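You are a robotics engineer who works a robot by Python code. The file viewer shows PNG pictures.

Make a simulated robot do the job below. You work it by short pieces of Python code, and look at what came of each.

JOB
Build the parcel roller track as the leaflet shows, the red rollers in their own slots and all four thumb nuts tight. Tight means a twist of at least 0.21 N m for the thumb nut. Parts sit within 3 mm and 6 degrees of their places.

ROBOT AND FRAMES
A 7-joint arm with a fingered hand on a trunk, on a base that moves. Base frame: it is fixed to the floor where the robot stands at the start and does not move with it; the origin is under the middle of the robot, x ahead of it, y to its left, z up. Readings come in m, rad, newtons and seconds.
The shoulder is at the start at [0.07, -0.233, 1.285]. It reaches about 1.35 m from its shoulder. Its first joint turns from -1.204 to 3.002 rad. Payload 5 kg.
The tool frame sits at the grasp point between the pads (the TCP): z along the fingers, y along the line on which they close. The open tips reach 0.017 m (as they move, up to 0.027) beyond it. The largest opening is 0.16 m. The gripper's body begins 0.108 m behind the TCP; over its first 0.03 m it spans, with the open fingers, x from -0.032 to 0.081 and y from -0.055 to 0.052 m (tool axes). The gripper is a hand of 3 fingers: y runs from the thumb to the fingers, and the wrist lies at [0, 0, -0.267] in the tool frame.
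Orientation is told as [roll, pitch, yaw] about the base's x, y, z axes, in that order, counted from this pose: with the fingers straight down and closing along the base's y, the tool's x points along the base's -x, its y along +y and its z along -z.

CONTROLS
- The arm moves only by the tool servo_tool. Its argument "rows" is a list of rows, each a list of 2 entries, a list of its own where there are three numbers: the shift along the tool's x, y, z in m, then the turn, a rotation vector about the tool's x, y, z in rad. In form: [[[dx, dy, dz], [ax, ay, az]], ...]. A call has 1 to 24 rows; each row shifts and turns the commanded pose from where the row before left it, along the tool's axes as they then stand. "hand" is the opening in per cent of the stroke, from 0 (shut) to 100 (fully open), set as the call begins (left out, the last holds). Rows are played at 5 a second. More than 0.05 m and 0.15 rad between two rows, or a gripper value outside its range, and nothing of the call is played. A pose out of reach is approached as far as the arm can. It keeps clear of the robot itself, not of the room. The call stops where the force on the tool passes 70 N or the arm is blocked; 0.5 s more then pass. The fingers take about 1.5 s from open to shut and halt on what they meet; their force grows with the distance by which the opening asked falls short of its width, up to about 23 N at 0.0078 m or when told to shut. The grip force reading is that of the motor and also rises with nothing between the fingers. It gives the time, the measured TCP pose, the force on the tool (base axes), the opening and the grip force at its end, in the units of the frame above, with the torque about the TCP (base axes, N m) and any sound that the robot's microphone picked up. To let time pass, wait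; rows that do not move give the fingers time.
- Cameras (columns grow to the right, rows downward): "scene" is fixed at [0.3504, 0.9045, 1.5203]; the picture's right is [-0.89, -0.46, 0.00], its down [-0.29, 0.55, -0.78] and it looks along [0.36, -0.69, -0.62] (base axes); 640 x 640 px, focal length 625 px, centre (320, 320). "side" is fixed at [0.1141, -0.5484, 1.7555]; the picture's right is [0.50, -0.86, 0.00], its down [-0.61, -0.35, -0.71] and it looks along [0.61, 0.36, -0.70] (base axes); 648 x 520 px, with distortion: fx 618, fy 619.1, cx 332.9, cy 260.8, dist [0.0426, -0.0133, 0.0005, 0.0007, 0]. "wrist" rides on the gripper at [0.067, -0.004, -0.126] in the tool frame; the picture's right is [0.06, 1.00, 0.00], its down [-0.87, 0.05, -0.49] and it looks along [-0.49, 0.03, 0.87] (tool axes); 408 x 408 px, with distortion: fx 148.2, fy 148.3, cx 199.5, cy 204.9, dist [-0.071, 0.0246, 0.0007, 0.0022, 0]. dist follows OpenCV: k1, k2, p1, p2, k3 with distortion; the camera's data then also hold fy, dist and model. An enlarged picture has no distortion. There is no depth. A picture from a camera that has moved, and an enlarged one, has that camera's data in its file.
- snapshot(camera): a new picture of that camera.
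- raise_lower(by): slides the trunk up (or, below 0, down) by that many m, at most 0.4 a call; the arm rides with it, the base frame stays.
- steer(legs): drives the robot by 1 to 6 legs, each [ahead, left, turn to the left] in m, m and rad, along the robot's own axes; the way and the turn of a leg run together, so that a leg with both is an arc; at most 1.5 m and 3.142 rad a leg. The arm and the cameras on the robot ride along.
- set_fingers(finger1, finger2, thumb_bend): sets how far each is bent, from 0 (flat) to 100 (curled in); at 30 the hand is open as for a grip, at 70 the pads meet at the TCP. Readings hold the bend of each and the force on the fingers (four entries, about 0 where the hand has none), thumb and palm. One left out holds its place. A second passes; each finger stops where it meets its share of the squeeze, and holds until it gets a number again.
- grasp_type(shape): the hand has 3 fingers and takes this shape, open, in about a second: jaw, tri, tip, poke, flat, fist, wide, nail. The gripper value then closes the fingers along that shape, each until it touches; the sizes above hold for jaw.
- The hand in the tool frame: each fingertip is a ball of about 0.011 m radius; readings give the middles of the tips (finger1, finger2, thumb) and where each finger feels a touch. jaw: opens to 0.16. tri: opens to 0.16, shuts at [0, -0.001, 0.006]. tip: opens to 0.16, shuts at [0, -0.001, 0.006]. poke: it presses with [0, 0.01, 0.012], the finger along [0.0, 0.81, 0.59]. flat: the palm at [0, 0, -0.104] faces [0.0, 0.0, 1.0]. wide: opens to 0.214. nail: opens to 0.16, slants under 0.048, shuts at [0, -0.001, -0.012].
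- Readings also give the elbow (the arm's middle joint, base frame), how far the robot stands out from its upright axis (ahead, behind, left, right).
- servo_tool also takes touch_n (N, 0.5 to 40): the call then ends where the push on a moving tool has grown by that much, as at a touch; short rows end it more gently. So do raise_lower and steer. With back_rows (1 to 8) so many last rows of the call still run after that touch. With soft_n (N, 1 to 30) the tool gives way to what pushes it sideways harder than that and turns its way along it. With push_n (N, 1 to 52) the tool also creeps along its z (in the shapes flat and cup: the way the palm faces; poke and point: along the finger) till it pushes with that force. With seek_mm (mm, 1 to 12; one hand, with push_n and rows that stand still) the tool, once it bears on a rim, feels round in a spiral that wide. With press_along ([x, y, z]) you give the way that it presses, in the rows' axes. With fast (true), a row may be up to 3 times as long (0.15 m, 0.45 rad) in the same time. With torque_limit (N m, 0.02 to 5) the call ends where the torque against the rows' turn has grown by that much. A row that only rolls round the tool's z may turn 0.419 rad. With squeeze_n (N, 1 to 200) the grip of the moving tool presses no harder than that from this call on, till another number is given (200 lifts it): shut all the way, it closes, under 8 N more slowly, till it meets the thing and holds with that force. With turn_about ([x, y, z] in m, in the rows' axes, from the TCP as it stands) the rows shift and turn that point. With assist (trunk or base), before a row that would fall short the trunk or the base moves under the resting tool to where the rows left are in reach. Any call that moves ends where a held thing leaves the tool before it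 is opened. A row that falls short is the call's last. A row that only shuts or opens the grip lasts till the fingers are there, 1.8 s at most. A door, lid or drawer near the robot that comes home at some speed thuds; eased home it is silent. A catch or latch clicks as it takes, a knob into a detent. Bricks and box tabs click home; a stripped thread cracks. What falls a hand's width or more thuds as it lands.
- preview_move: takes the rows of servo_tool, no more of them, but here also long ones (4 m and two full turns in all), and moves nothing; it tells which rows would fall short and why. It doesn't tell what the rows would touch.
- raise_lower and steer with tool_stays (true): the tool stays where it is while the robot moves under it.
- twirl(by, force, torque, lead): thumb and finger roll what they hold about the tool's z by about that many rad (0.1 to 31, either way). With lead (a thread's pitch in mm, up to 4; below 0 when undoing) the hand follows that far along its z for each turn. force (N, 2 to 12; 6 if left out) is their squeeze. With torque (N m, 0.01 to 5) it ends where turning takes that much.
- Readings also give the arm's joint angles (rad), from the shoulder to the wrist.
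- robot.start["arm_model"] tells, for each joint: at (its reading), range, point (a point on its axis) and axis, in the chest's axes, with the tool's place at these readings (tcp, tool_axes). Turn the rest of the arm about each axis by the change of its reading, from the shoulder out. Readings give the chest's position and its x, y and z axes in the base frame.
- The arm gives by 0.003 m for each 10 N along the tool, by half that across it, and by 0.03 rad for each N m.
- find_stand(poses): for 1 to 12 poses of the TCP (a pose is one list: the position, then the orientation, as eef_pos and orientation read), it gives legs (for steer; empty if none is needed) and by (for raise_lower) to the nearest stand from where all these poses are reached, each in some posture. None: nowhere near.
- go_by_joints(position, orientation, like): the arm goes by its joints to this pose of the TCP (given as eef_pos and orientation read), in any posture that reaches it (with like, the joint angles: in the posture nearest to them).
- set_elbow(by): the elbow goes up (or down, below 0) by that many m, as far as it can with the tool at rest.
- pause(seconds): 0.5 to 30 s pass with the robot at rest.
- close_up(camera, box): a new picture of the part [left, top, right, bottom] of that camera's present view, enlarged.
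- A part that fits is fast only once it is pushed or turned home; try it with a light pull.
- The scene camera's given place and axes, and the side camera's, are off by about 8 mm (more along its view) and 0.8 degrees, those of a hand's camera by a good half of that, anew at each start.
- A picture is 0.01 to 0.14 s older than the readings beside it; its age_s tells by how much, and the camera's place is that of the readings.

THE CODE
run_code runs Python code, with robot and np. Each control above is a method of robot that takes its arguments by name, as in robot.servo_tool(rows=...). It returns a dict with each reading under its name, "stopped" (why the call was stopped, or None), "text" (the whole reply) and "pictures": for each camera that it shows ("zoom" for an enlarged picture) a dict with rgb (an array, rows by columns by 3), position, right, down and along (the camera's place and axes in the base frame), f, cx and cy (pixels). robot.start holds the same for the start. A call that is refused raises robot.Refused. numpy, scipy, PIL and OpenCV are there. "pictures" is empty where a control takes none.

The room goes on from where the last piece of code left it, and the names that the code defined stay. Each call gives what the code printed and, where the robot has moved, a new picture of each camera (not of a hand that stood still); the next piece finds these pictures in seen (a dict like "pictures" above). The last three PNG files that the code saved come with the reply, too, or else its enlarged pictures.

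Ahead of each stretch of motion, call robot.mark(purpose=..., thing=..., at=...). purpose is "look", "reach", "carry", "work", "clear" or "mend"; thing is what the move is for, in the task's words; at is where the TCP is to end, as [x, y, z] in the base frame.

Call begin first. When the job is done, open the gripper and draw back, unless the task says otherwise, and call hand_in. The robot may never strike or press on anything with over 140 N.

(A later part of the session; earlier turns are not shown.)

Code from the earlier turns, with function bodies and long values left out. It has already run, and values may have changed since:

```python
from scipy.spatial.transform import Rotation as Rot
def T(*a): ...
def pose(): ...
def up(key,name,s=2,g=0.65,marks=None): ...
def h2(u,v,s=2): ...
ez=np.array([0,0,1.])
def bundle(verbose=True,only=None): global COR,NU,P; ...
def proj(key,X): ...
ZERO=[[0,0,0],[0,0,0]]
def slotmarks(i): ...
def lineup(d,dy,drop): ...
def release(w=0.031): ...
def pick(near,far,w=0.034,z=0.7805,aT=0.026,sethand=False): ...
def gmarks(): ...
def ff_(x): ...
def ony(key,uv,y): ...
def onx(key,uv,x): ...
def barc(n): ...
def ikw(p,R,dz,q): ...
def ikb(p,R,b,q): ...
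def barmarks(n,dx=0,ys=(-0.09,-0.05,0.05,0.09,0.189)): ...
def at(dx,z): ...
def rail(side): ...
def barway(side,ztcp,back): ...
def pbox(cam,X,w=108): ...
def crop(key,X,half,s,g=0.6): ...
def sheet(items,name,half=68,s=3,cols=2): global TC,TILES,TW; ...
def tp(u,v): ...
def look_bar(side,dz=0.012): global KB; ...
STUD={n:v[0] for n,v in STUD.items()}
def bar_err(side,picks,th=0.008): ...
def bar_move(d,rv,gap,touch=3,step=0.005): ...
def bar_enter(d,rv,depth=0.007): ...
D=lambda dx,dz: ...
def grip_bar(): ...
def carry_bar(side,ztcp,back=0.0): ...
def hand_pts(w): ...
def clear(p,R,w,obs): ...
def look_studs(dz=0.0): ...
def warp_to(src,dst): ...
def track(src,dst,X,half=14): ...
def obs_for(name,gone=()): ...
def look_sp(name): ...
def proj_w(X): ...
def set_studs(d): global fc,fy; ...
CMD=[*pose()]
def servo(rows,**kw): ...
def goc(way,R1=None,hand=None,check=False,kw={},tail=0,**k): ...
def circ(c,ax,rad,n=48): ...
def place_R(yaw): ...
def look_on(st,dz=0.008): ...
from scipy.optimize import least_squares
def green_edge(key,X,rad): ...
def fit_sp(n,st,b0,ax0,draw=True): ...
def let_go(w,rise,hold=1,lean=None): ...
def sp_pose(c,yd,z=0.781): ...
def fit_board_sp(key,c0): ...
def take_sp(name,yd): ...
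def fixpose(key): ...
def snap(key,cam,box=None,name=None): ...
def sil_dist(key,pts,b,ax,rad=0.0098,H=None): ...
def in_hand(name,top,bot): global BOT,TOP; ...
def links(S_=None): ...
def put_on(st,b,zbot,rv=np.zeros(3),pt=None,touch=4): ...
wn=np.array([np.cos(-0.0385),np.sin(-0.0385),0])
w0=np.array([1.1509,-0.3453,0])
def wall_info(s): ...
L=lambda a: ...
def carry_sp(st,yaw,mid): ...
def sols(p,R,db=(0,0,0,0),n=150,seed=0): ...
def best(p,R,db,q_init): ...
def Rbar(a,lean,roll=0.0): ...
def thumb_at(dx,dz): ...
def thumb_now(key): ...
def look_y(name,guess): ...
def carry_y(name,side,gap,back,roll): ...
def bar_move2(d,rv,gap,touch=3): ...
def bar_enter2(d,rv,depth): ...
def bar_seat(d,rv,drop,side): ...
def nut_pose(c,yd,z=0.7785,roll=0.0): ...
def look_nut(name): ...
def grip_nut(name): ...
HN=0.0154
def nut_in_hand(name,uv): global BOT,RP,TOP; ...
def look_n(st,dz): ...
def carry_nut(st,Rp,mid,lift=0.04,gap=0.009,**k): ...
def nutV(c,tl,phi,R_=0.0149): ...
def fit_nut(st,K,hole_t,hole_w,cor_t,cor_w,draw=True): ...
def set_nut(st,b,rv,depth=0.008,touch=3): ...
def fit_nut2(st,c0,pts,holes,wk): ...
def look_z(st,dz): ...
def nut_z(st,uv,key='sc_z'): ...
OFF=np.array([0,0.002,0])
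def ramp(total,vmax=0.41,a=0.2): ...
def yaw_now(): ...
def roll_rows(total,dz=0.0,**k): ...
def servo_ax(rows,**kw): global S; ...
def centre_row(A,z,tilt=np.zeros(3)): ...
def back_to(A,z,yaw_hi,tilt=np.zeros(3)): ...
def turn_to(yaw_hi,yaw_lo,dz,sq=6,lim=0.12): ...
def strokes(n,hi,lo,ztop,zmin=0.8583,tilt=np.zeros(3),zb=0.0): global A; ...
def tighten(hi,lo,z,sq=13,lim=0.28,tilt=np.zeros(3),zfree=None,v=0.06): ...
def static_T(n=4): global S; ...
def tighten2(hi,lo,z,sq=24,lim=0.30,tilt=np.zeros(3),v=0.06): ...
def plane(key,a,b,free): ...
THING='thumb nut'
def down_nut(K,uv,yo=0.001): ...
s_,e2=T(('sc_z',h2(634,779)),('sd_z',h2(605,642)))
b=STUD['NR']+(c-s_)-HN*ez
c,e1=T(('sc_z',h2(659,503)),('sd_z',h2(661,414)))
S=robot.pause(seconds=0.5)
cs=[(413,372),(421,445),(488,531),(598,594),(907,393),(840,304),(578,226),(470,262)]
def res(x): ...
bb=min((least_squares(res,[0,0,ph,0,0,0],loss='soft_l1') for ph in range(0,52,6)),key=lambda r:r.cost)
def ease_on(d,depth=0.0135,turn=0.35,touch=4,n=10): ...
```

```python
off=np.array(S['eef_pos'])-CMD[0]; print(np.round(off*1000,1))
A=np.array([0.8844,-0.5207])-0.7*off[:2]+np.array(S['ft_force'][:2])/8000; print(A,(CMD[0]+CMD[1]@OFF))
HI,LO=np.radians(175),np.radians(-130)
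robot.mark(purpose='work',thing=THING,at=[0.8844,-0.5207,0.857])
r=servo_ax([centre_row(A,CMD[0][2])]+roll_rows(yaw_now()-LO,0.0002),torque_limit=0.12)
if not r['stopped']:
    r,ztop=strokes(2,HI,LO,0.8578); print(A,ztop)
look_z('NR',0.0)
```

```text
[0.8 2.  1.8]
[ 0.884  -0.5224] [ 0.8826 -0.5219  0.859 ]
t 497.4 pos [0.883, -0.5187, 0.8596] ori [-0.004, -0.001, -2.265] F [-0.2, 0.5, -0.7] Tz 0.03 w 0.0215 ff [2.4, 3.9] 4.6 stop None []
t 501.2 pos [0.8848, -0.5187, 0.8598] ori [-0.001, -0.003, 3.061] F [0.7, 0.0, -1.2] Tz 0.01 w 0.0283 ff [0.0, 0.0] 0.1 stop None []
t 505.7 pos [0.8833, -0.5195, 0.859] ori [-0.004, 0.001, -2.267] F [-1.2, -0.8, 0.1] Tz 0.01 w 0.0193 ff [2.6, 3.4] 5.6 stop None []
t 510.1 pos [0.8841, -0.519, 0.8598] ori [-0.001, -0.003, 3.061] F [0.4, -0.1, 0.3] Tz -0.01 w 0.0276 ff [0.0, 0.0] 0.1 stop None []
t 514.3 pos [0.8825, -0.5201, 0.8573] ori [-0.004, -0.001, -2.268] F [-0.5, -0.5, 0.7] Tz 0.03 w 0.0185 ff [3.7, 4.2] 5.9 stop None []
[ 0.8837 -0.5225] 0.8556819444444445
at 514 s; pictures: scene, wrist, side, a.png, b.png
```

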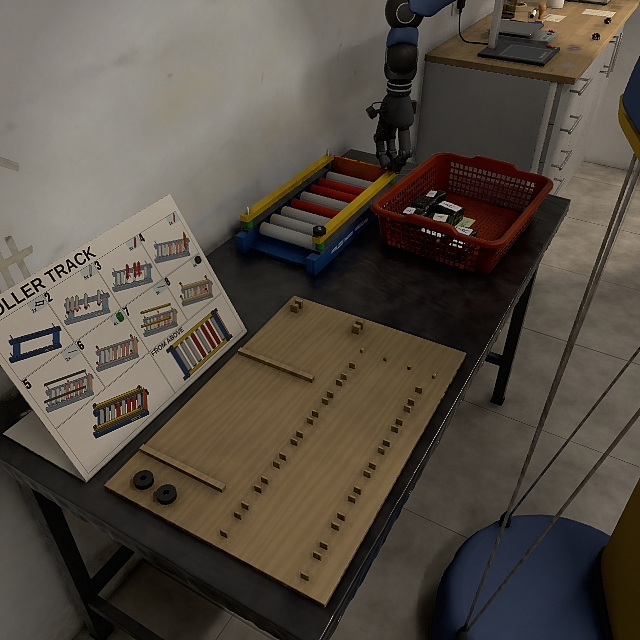

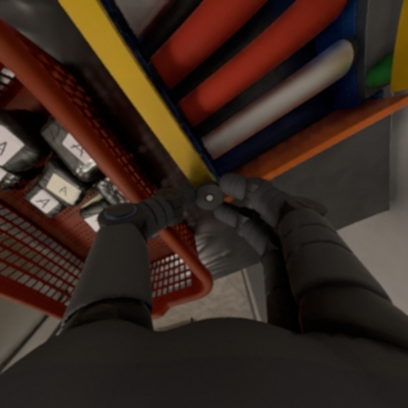

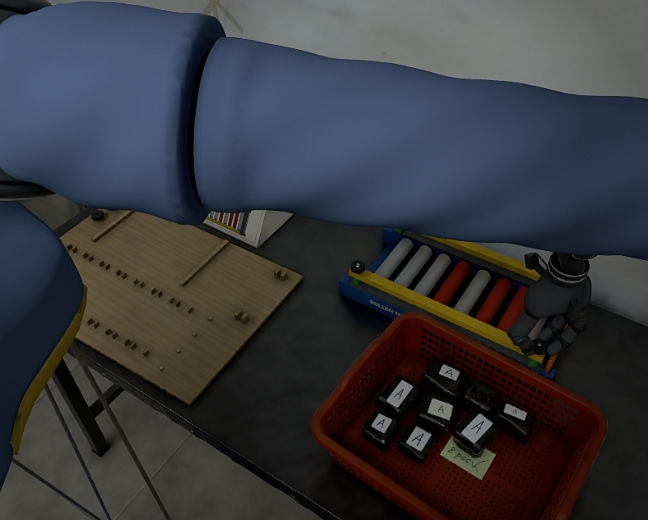

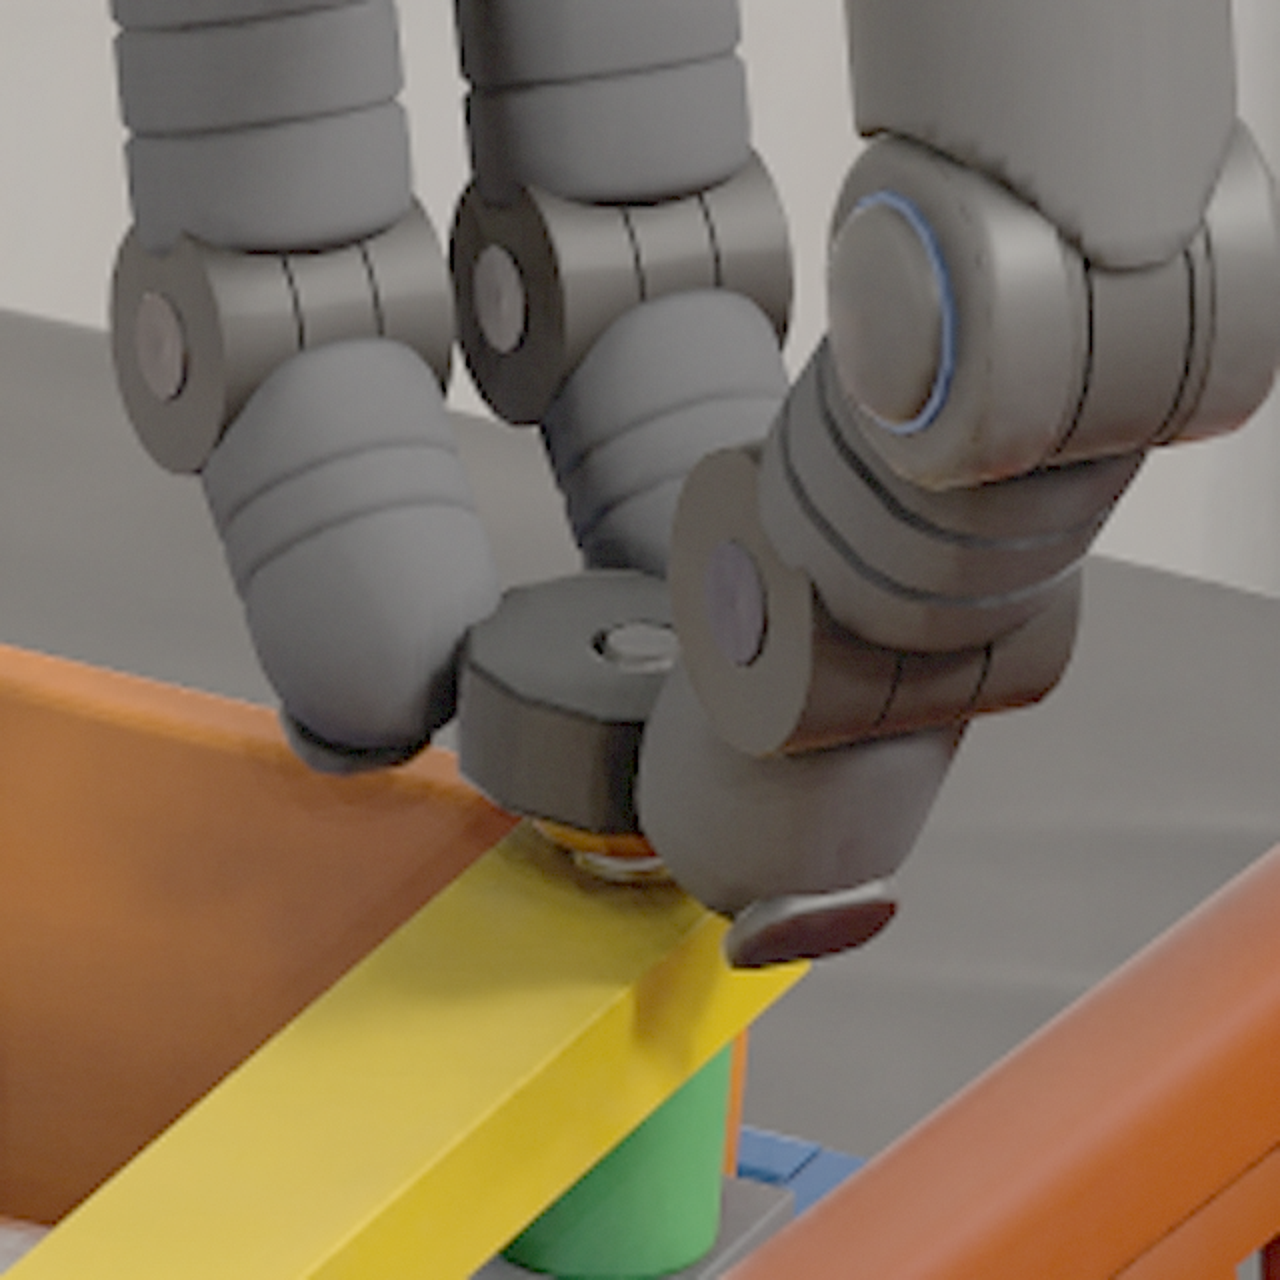

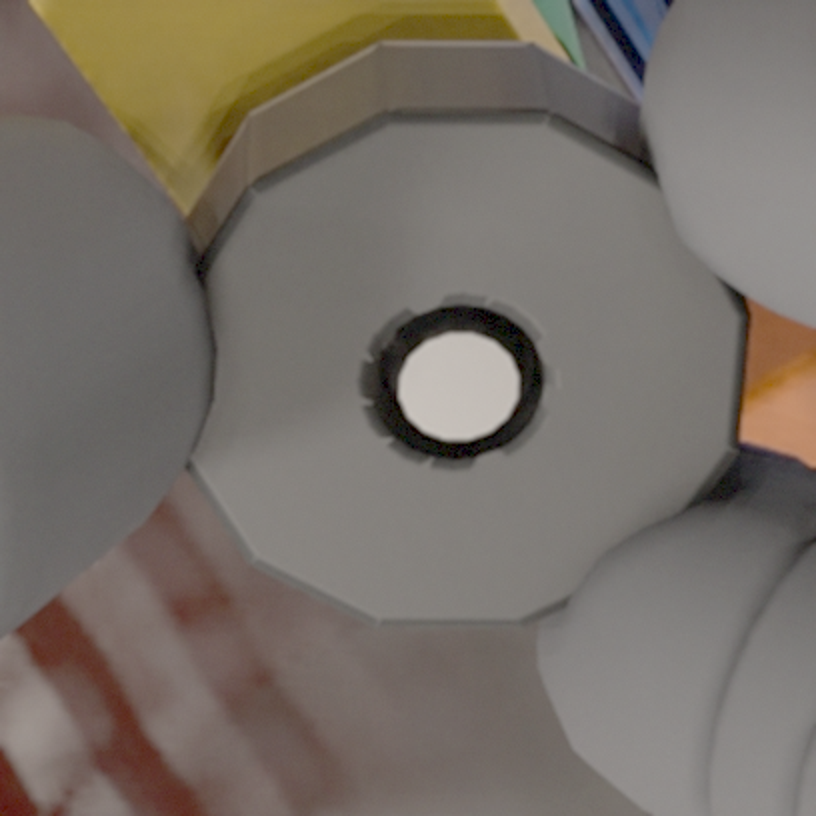

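```python
r,ztop=strokes(4,HI,LO,0.8557); print(A,ztop,np.degrees(yaw_now()),S['touch'])
look_z('NR',-0.002)
```

```text
t 518.7 pos [0.8844, -0.519, 0.8594] ori [0.001, -0.001, 3.064] F [0.0, -0.8, 0.8] Tz -0.01 w 0.0298 ff [0.0, 0.0] 0.0 stop None []
t 523.2 pos [0.8821, -0.5181, 0.8583] ori [-0.003, -0.001, -2.269] F [4.7, -1.7, -0.4] Tz 0.08 w 0.02 ff [4.3, 4.5] 2.7 stop None []
t 528.5 pos [0.8846, -0.5179, 0.8584] ori [-0.004, -0.005, 3.059] F [-0.3, -0.2, -0.1] Tz -0.01 w 0.0287 ff [0.1, 0.0] 0.0 stop None []
t 533.0 pos [0.8831, -0.5202, 0.8575] ori [-0.005, 0.004, -2.268] F [-1.6, -0.2, 0.2] Tz 0.01 w 0.0185 ff [3.2, 3.3] 6.1 stop None []
t 537.7 pos [0.8841, -0.5192, 0.8598] ori [-0.005, -0.003, 3.062] F [0.2, -1.0, 0.1] Tz 0.0 w 0.0272 ff [0.0, 0.0] 0.0 stop None []
t 541.9 pos [0.8847, -0.518, 0.8595] ori [-0.005, 0.002, -2.269] F [0.6, 3.3, 2.2] Tz 0.09 w 0.0193 ff [1.7, 4.1] 6.5 stop None []
t 546.3 pos [0.886, -0.5186, 0.858] ori [0.0, -0.005, 3.064] F [0.3, 0.3, -0.8] Tz -0.02 w 0.0281 ff [0.0, 0.0] 0.0 stop None []
t 548.9 pos [0.8878, -0.5211, 0.8604] ori [-0.003, -0.002, 2.007] F [0.6, 0.1, 1.5] Tz 0.05 w 0.0186 ff [4.1, 3.5] 4.6 stop stopped in row 6: the torque grew by the amount asked; the commanded pose is now the measured one []
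[ 0.8843 -0.5223] 0.8523145565475947 114.99228570727702 [[0.0092, 0.0131, 0.009], [-0.0102, 0.0131, 0.0085], [0.0011, -0.0119, 0.009]]
at 549 s; pictures: scene, wrist, side, a.png, b.png
```

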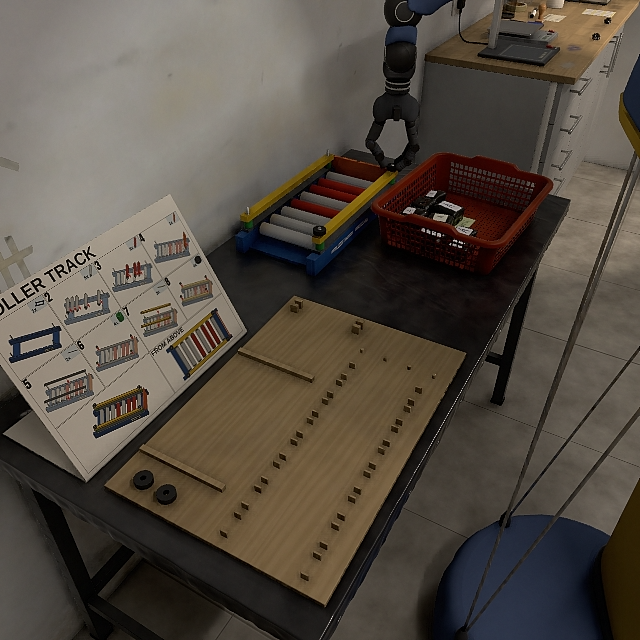

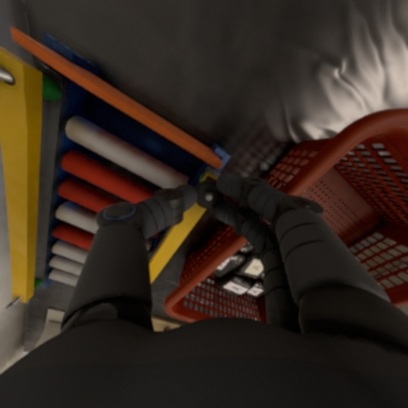

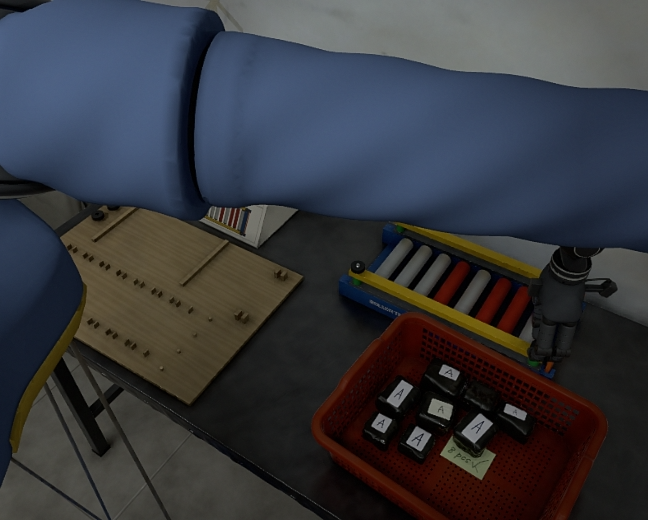

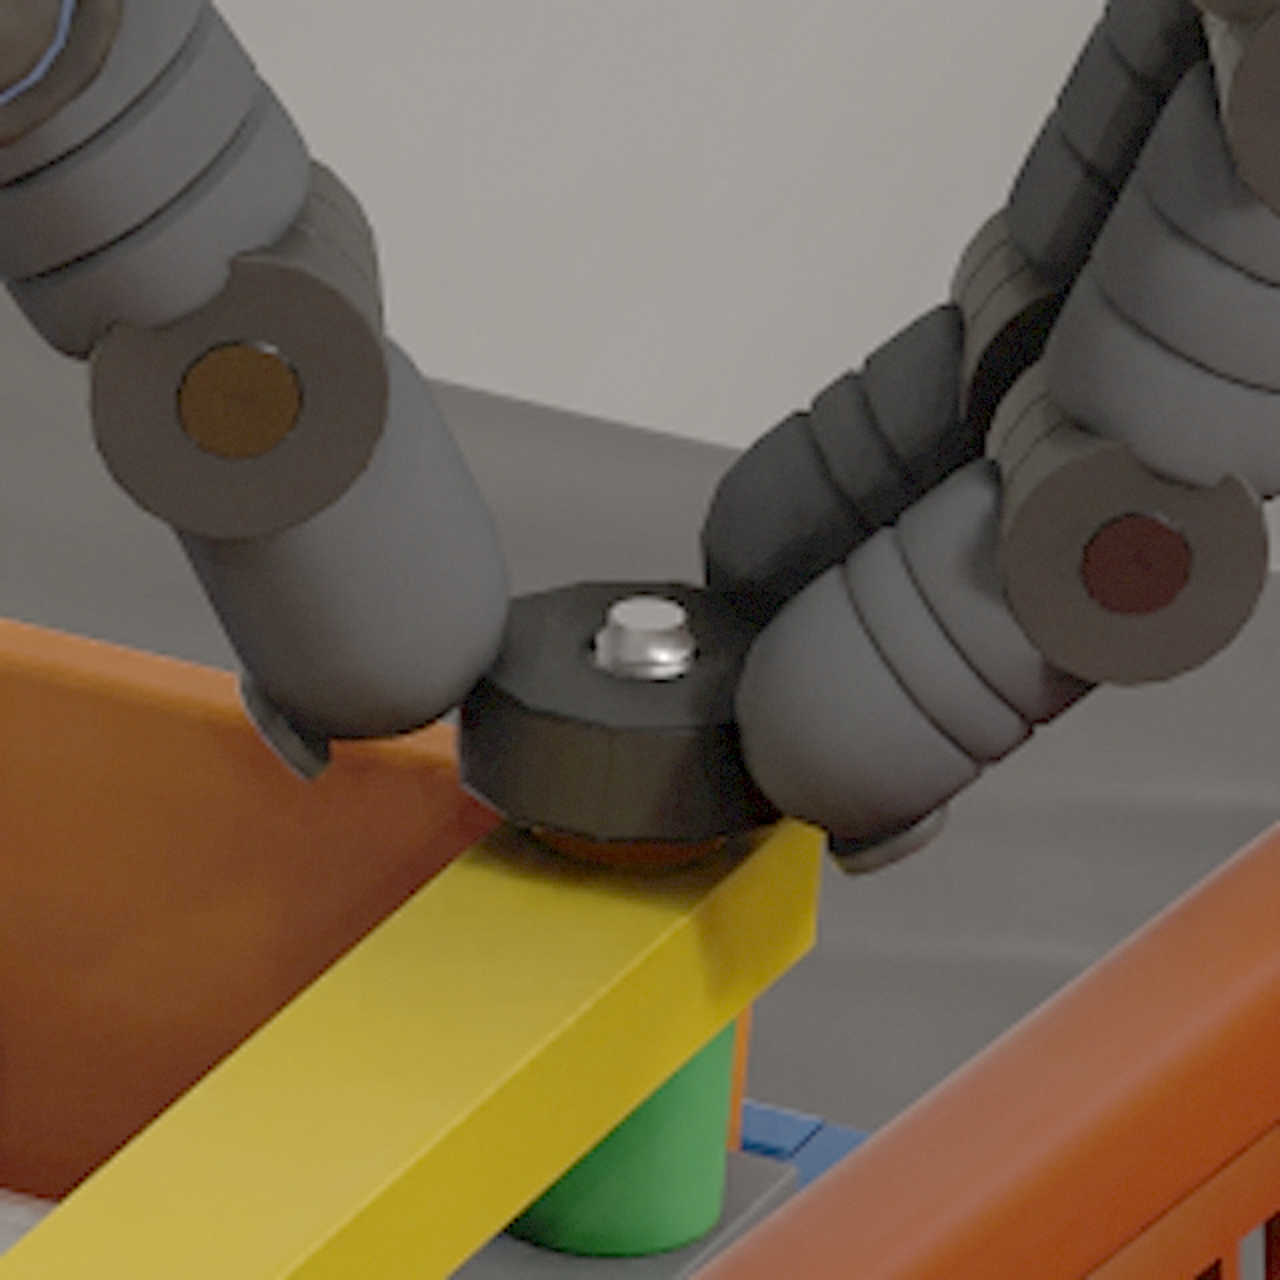

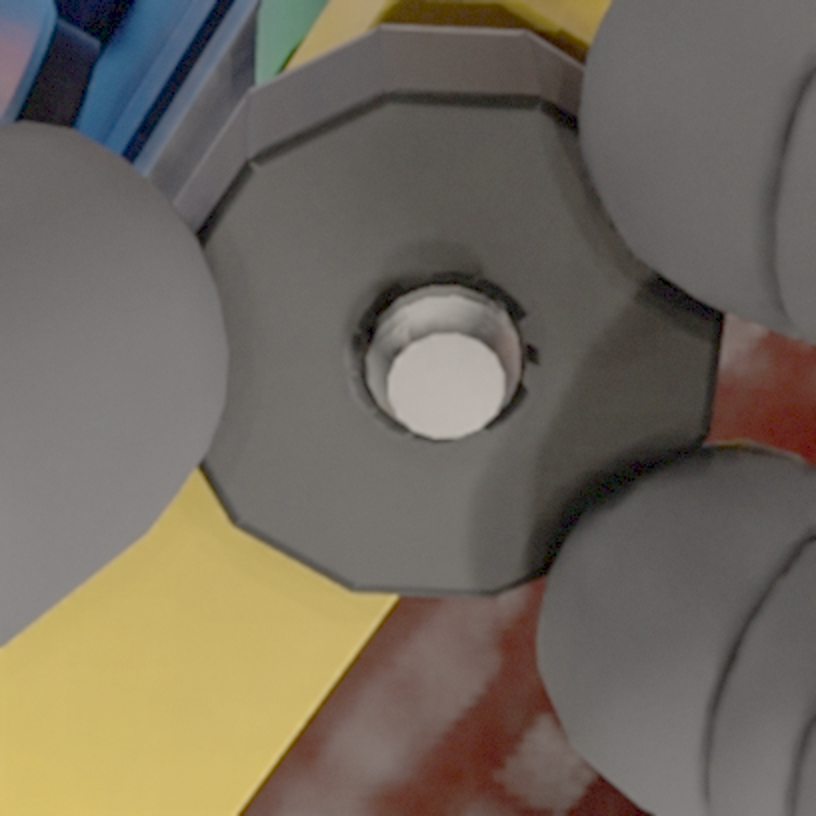

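```python
def tighten2(hi,lo,z,sq=24,aim=0.31,tilt=np.zeros(3),v=0.06):
    r=back_to(A,z,hi,tilt)
    if r['stopped']: return r
    r=servo_ax([ZERO,ZERO],hand=0,squeeze_n=sq); print('  grip',S['gripper_force'],S['touch'],S['fingertips'])
    lim=float(np.clip(aim-S['wrist_torque'][2],0.22,0.38))
    r=servo_ax(roll_rows(hi-lo,0,vmax=v,a=v/2)[:24],torque_limit=lim); print('  end',round(lim,2),S['touch'],S['fingertips'])
    return r
A=np.array([0.8846,-0.5220])
robot.mark(purpose='work',thing=THING,at=[0.8846,-0.522,0.857])
r=tighten2(np.radians(120),np.radians(45),0.857)
static_T(2)
look_z('NR',-0.002)
```

```text
t 549.8 pos [0.8867, -0.5206, 0.8556] ori [-0.003, -0.004, 2.095] F [-0.2, 0.2, -0.6] Tz 0.02 w 0.0275 ff [0.0, 0.1] 0.1 stop None []
t 552.1 pos [0.8871, -0.5204, 0.8553] ori [-0.003, -0.002, 2.095] F [2.7, 1.7, 0.9] Tz 0.05 w 0.0177 ff [8.4, 8.6] 20.4 stop None []
  grip 23.5 [[0.0087, 0.0133, 0.0055], [-0.009, 0.0117, 0.0063], [0.0016, -0.0124, 0.0035]] [[0.0151, 0.0185, 0.0065], [-0.0158, 0.0172, 0.0066], [0.0006, -0.02, 0.0052]]
t 554.2 pos [0.8865, -0.5192, 0.8556] ori [-0.004, -0.001, 1.885] F [1.6, 1.0, 0.4] Tz 0.25 w 0.0182 ff [13.4, 10.1] 22.9 stop stopped in row 5: the torque grew by the amount asked; the commanded pose is now the measured one []
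  end 0.26 [[0.0084, 0.0134, 0.0051], [-0.0099, 0.0124, 0.006], [0.0011, -0.0122, 0.0042]] [[0.0151, 0.0185, 0.0065], [-0.0158, 0.0172, 0.0066], [-0.0001, -0.02, 0.0045]]
static Tz [0.21, 0.23] 0.22 [13.3, 10.4, 0.0, 0.0, 22.9, 0.1] [[0.0091, 0.013, 0.0063], [-0.0096, 0.0122, 0.006], [0.0007, -0.0121, 0.0039]] [[0.0151, 0.0185, 0.0065], [-0.0158, 0.0172, 0.0066], [-0.0001, -0.02, 0.0045]] [0.8865, -0.5192, 0.8556] 108.0
at 555 s; pictures: scene, wrist, side, a.png, b.png
```

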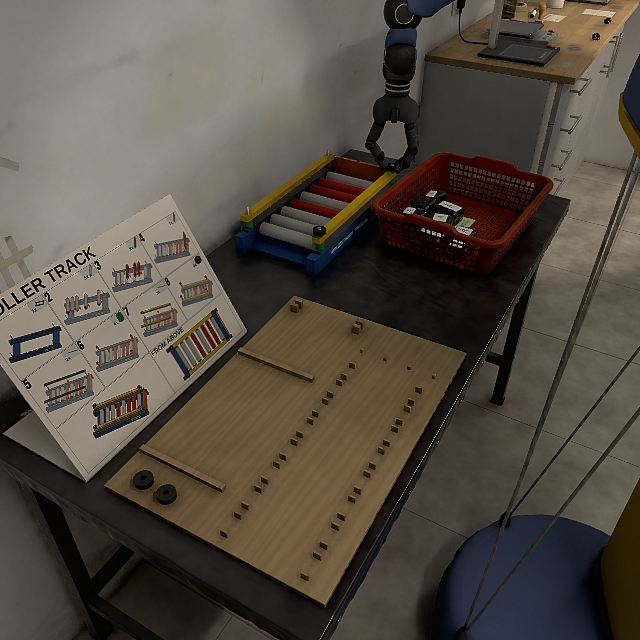

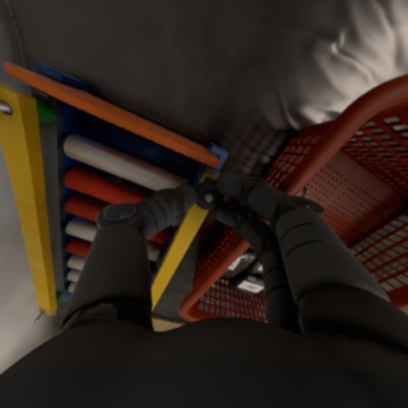

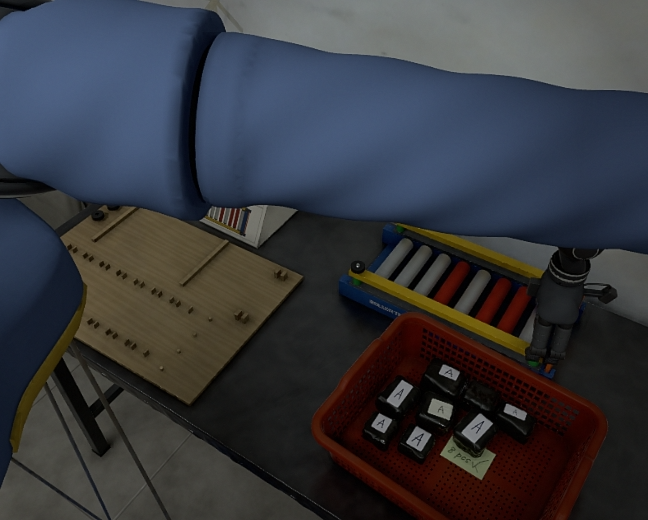

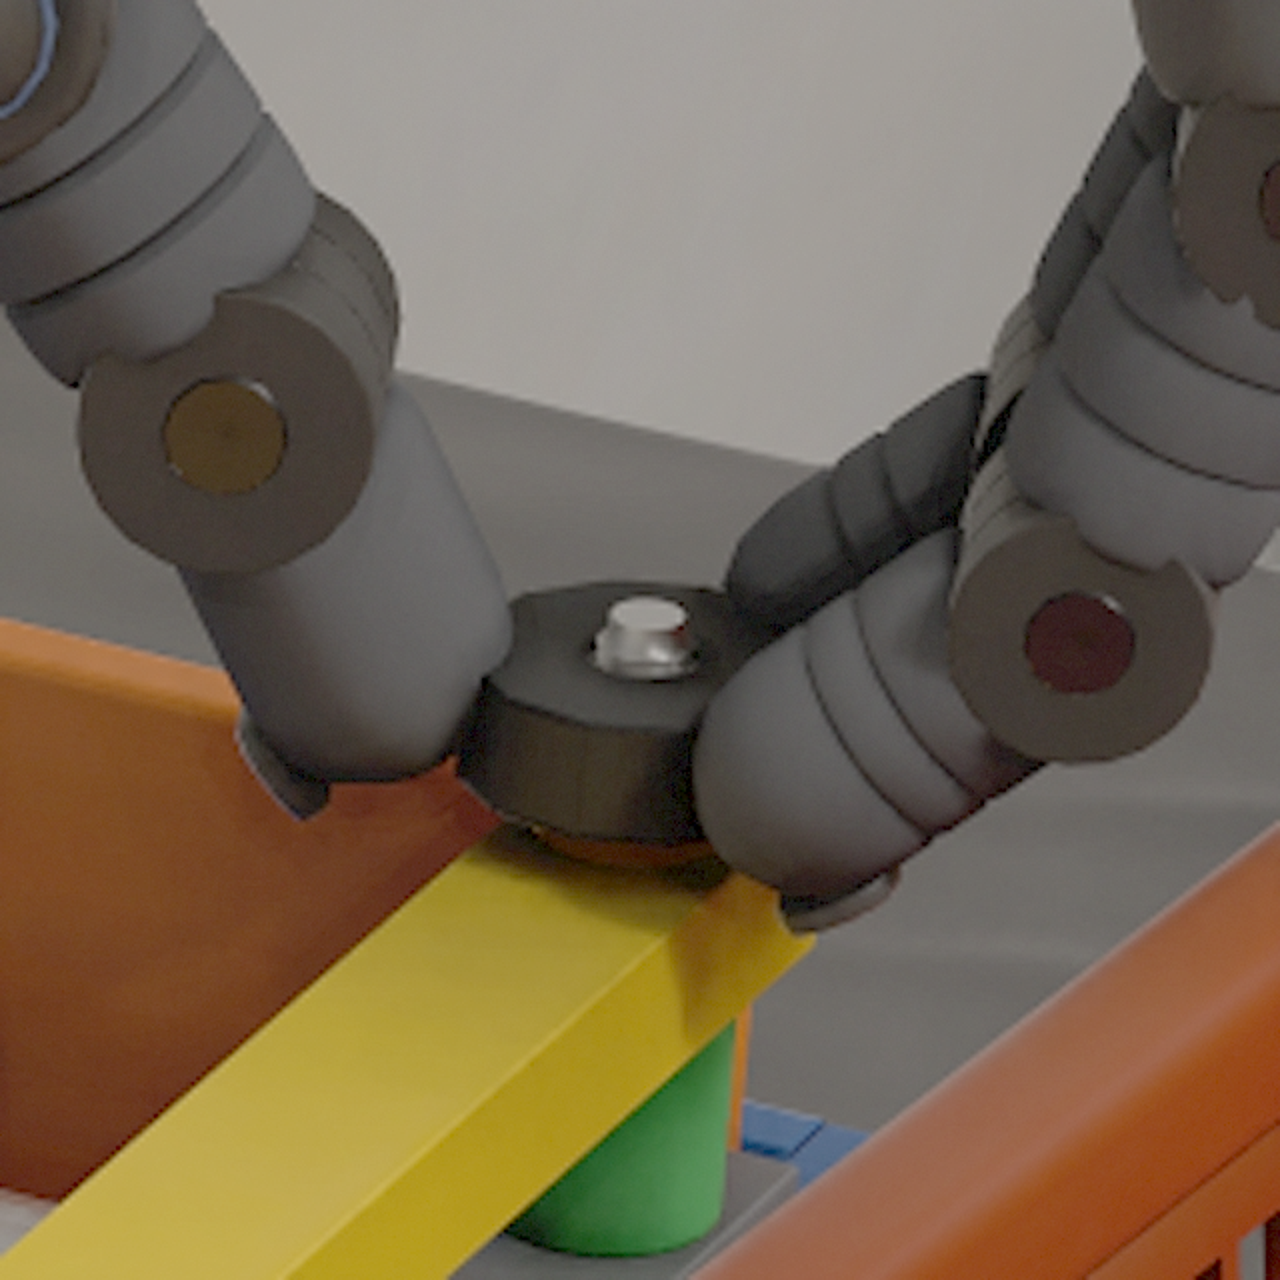

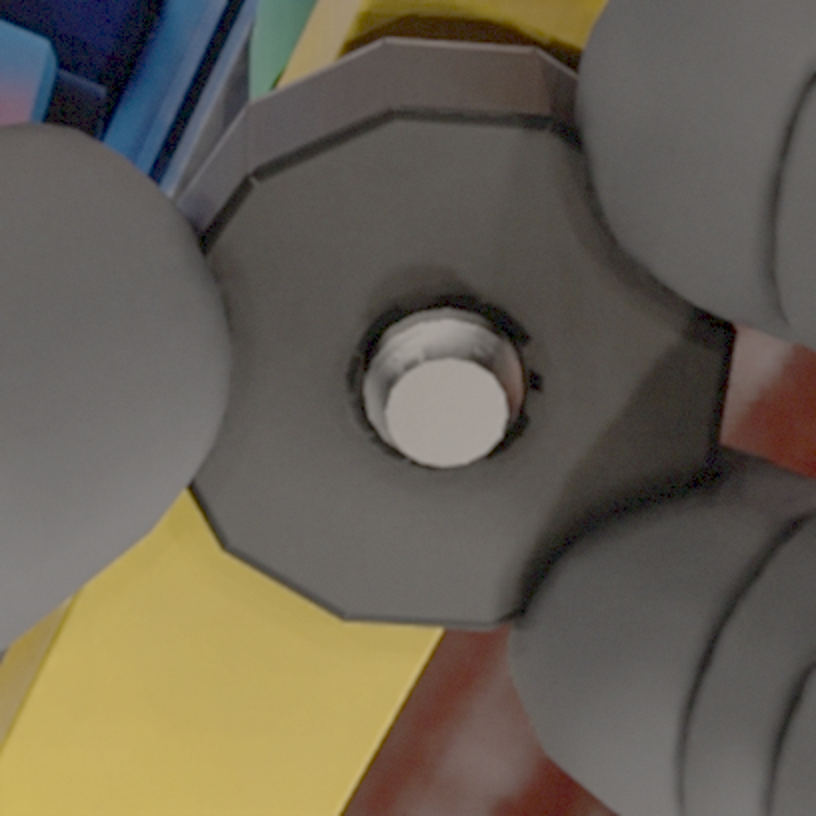

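```python
r=servo_ax([[[0,0,0],[0,0,0.025]]]*3,torque_limit=0.14)
static_T(2)
look_z('NR',-0.002)
```

```text
t 556.0 pos [0.8866, -0.5193, 0.8555] ori [-0.001, -0.003, 1.821] F [2.7, -0.4, 0.3] Tz 0.34 w 0.0184 ff [16.2, 9.8] 24.1 stop None []
static Tz [0.32, 0.3] 0.31 [16.3, 9.7, 0.0, 0.1, 24.1, 0.0] [[0.0091, 0.0141, 0.0057], [-0.0112, 0.0118, 0.0069], [0.0012, -0.0112, 0.0033]] [[0.0142, 0.0182, 0.0044], [-0.0158, 0.0172, 0.0066], [-0.0001, -0.02, 0.0045]] [0.8865, -0.5193, 0.8555] 104.3
at 557 s; pictures: scene, wrist, side, a.png, b.png
```

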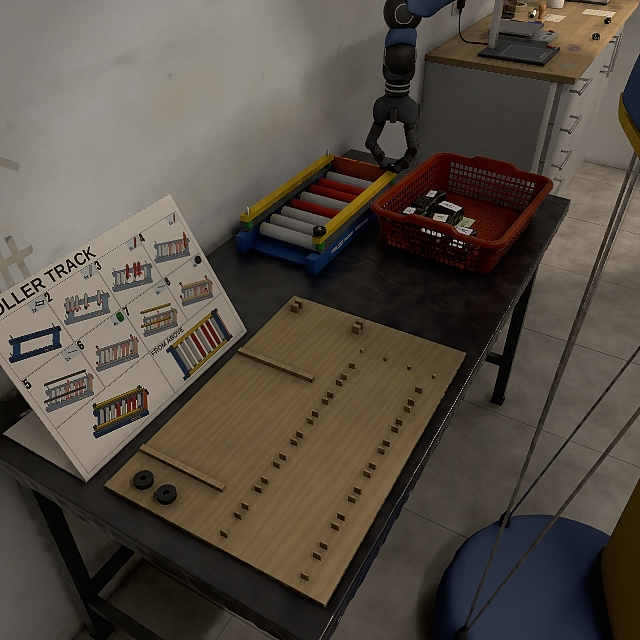

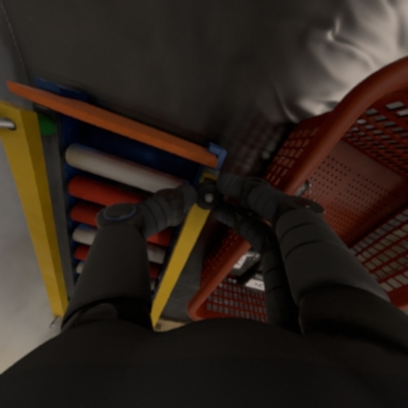

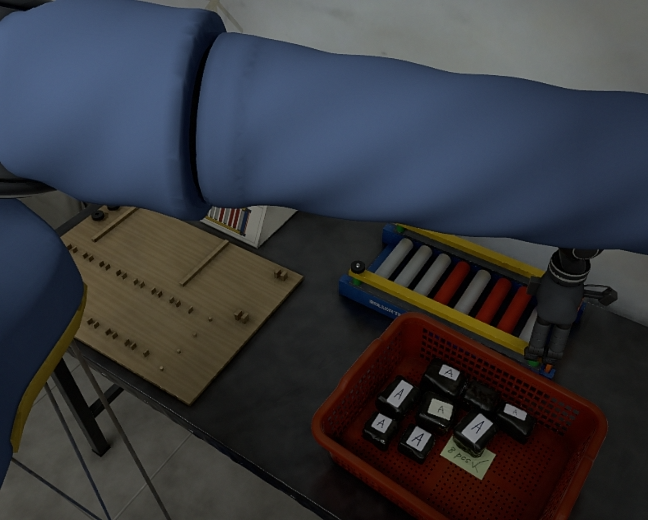

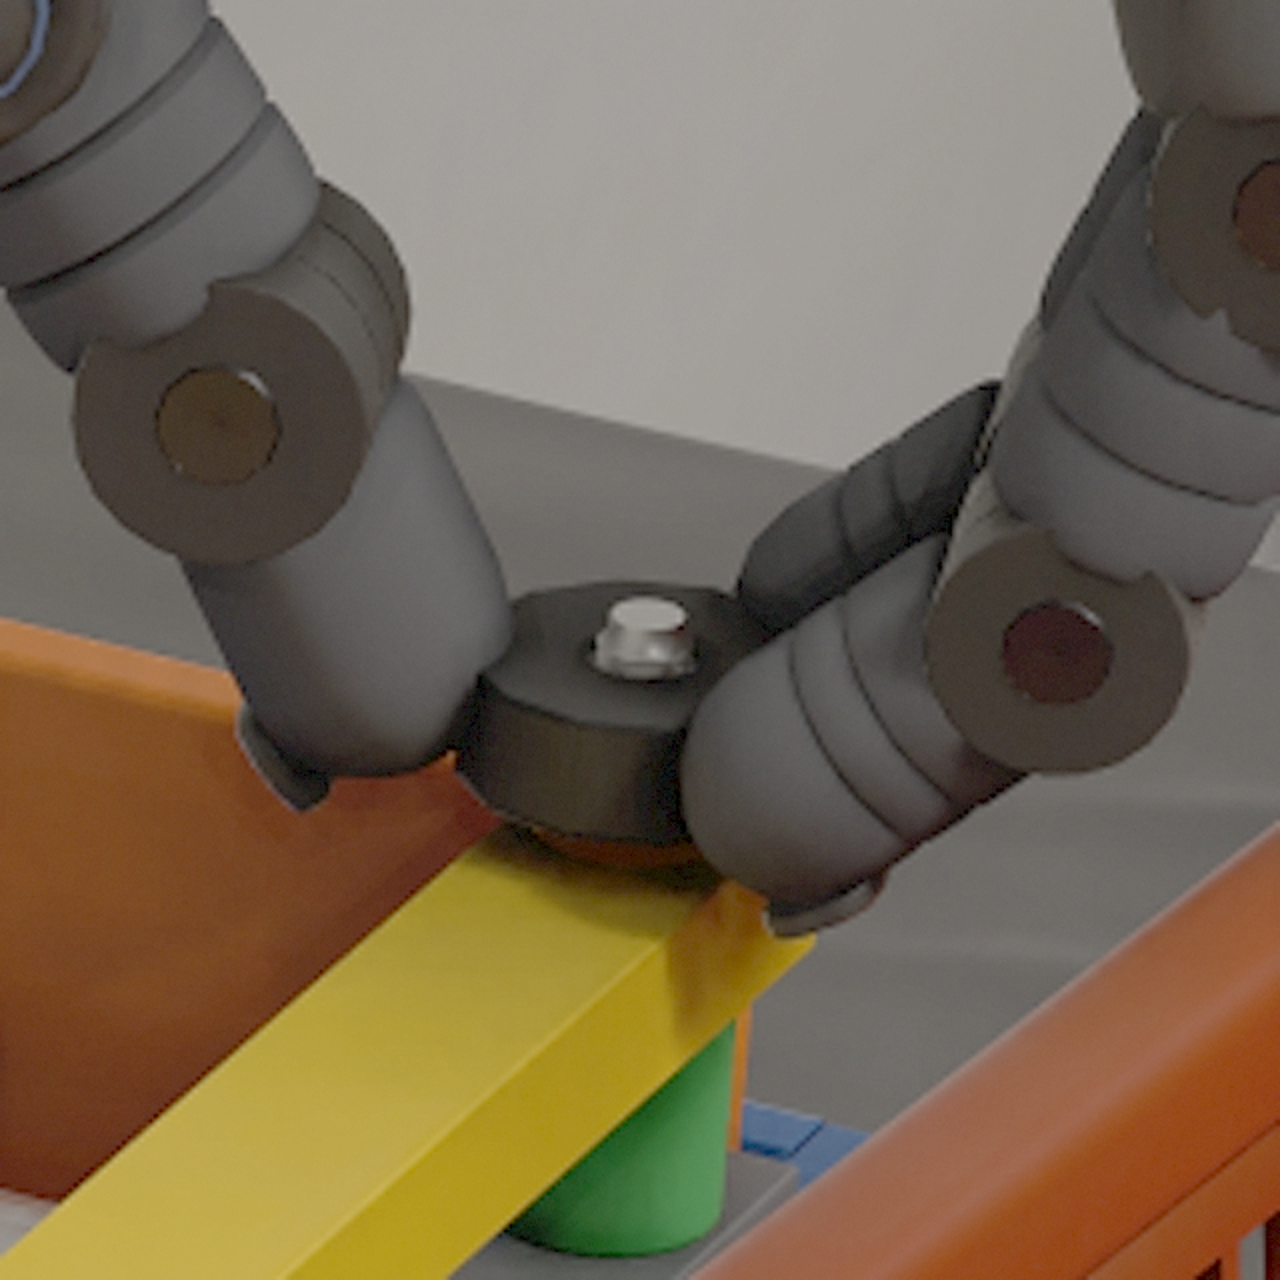

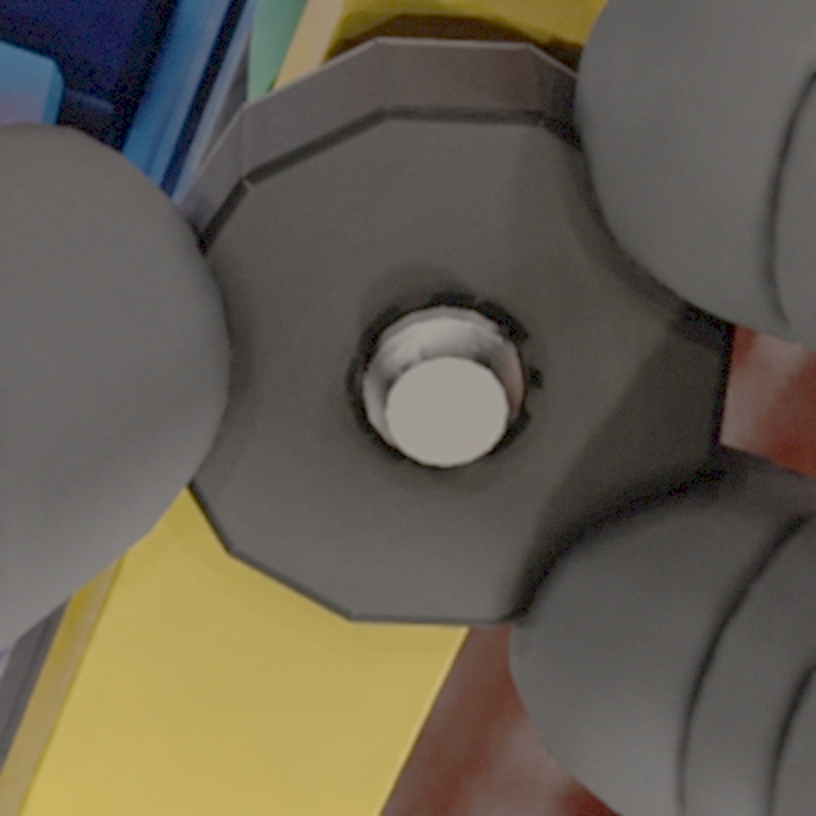

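```python
p,R=pose(); X=p+0.075*ez
snap('sc_h','scene',pbox('sc0',X,90)); 
mk=[p+R@np.array([-0.026,y,z]) for y in (0.05,0.06,0.07) for z in (0,-0.02,-0.04,-0.06,-0.08,-0.1,-0.12,-0.14)]+[p+R@np.array([-0.013,y,z]) for y in (-0.05,-0.06,-0.07) for z in (0,-0.02,-0.04,-0.06,-0.08,-0.1,-0.12,-0.14)]
up('sc_h','a.png',2,g=0.5,marks=mk)
print(w0,wn,[(k,round((w0-STUD[k])@wn,4)) for k in STUD], R.T@(np.array([0.3504,0.9045,1.5203])-p))
```

```text
[ 1.1509 -0.3453  0.    ] [ 0.9993 -0.0385  0.    ] [('FL', np.float64(0.0674)), ('FR', np.float64(0.0669)), ('NL', np.float64(0.2588)), ('NR', np.float64(0.2585))] [-1.5142  0.1662 -0.6604]
at 557 s; pictures: a.png
```

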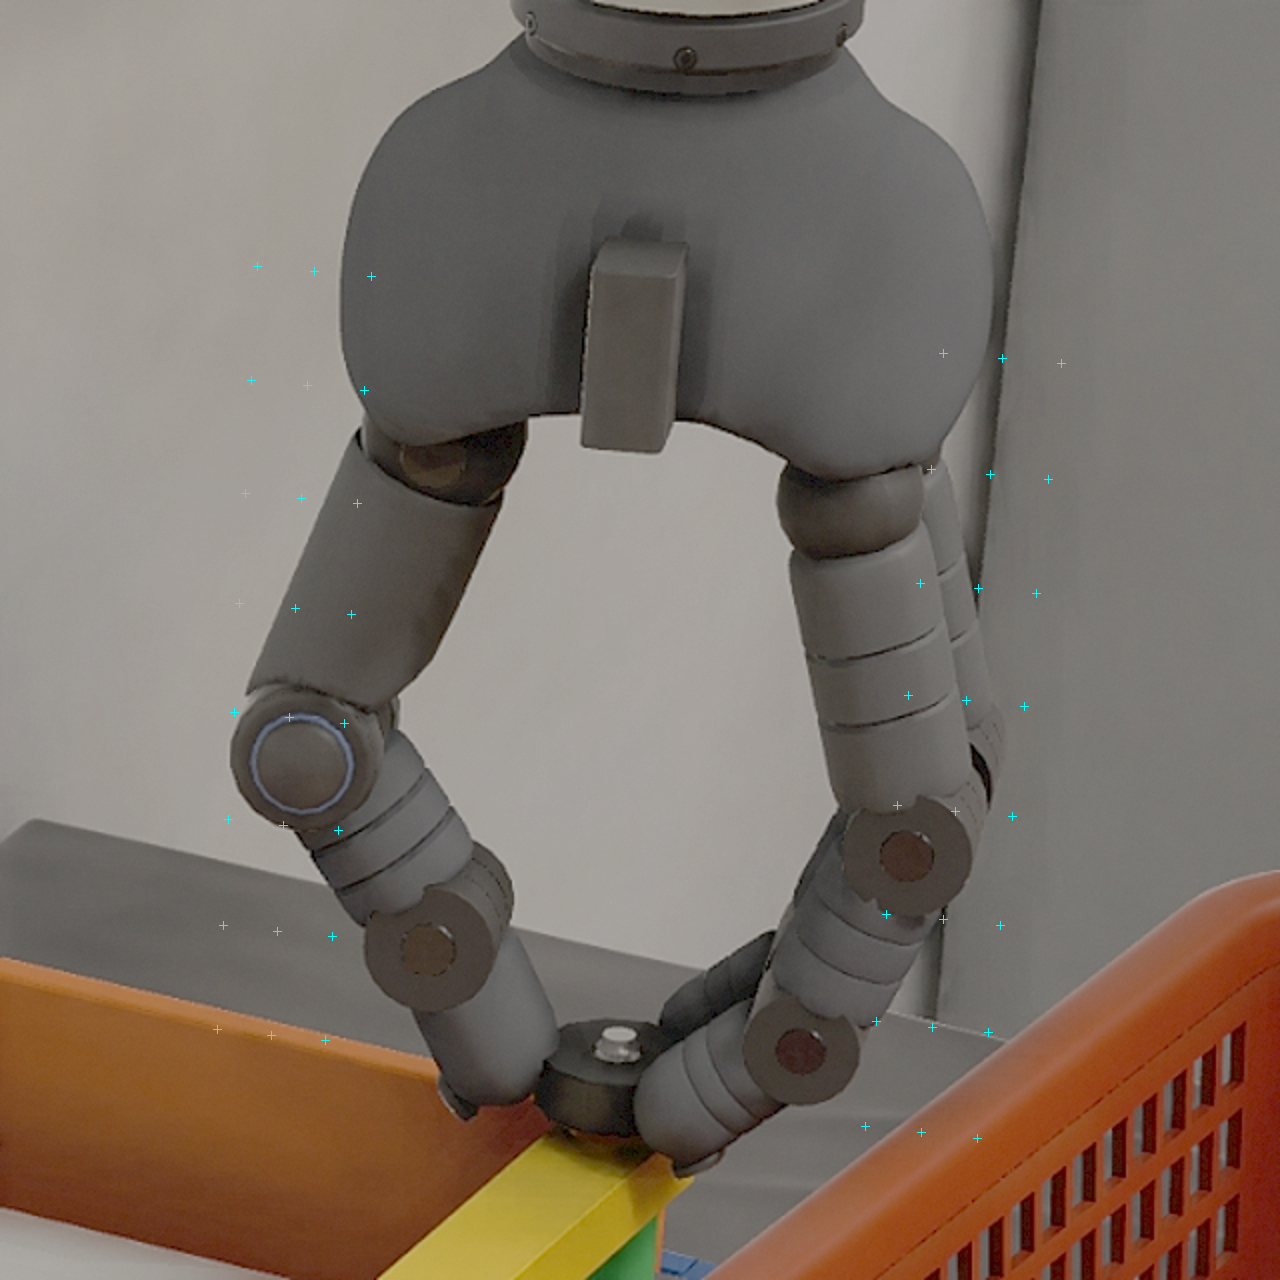

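```python
gone=('s1','s2','s3','s4','n4','n3')
for yd in range(-40,41,10):
    g,R=nut_pose(P['n2'],yd); print(yd,round(clear(g,R,0.034,obs_for('n2',gone))*1000,1),end=' | ')
print()
let_go(0.034,0.028)
g,R=nut_pose(P['n2'],0)
robot.mark(purpose='reach',thing=THING,at=g.tolist())
goc([CMD[0]+np.array([-0.003,0.03,0.022]),np.array([0.84,0.0,0.925]),g+np.array([0.0,-0.05,0.085]),g+0.030*ez],R,check=True,step=0.085,acc=0.014,rnd=0.02,rspan=(0.05,0.9))
print(S['joint angles'])
K=look_nut('n2')
```

```text
-40 -2.0 | -30 2.5 | -20 7.4 | -10 12.4 | 0 17.4 | 10 22.1 | 20 17.0 | 30 11.6 | 40 6.2 | 
t 559.3 pos [0.8867, -0.5213, 0.8825] ori [0.001, -0.004, 1.81] F [-0.4, -0.4, 0.5] T [-0.01, -0.03, 0.0] w 0.0346 gf 0.0 ff [0.1, 0.1, 0.1, 0.0, 0.0, 0.1] stop None
    joints allow a turn about the tool's z of: [4.363, -1.571] | stops so far: 1
    meas-cmd [ 0.2 -2.  -1.1] [1. 5. 0.]
t 564.6 pos [0.8061, 0.5203, 0.8089] ori [-0.001, 0.004, -0.003] F [-0.3, -0.7, -0.9] T [0.02, -0.06, -0.01] w 0.0346 gf 0.1 ff [0.0, 0.0, 0.0, 0.0, 0.0, 0.0] stop None
    joints allow a turn about the tool's z of: [1.92, -4.887] | stops so far: 1
    meas-cmd [2.1 0.5 0.4] [-1.  4. -3.]
[1.196, -0.15, -1.826, 0.976, -1.201, -0.201, 1.443]
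[ 2.7  1.5 33.3]
at 565 s; pictures: scene, wrist, side, b.png
```

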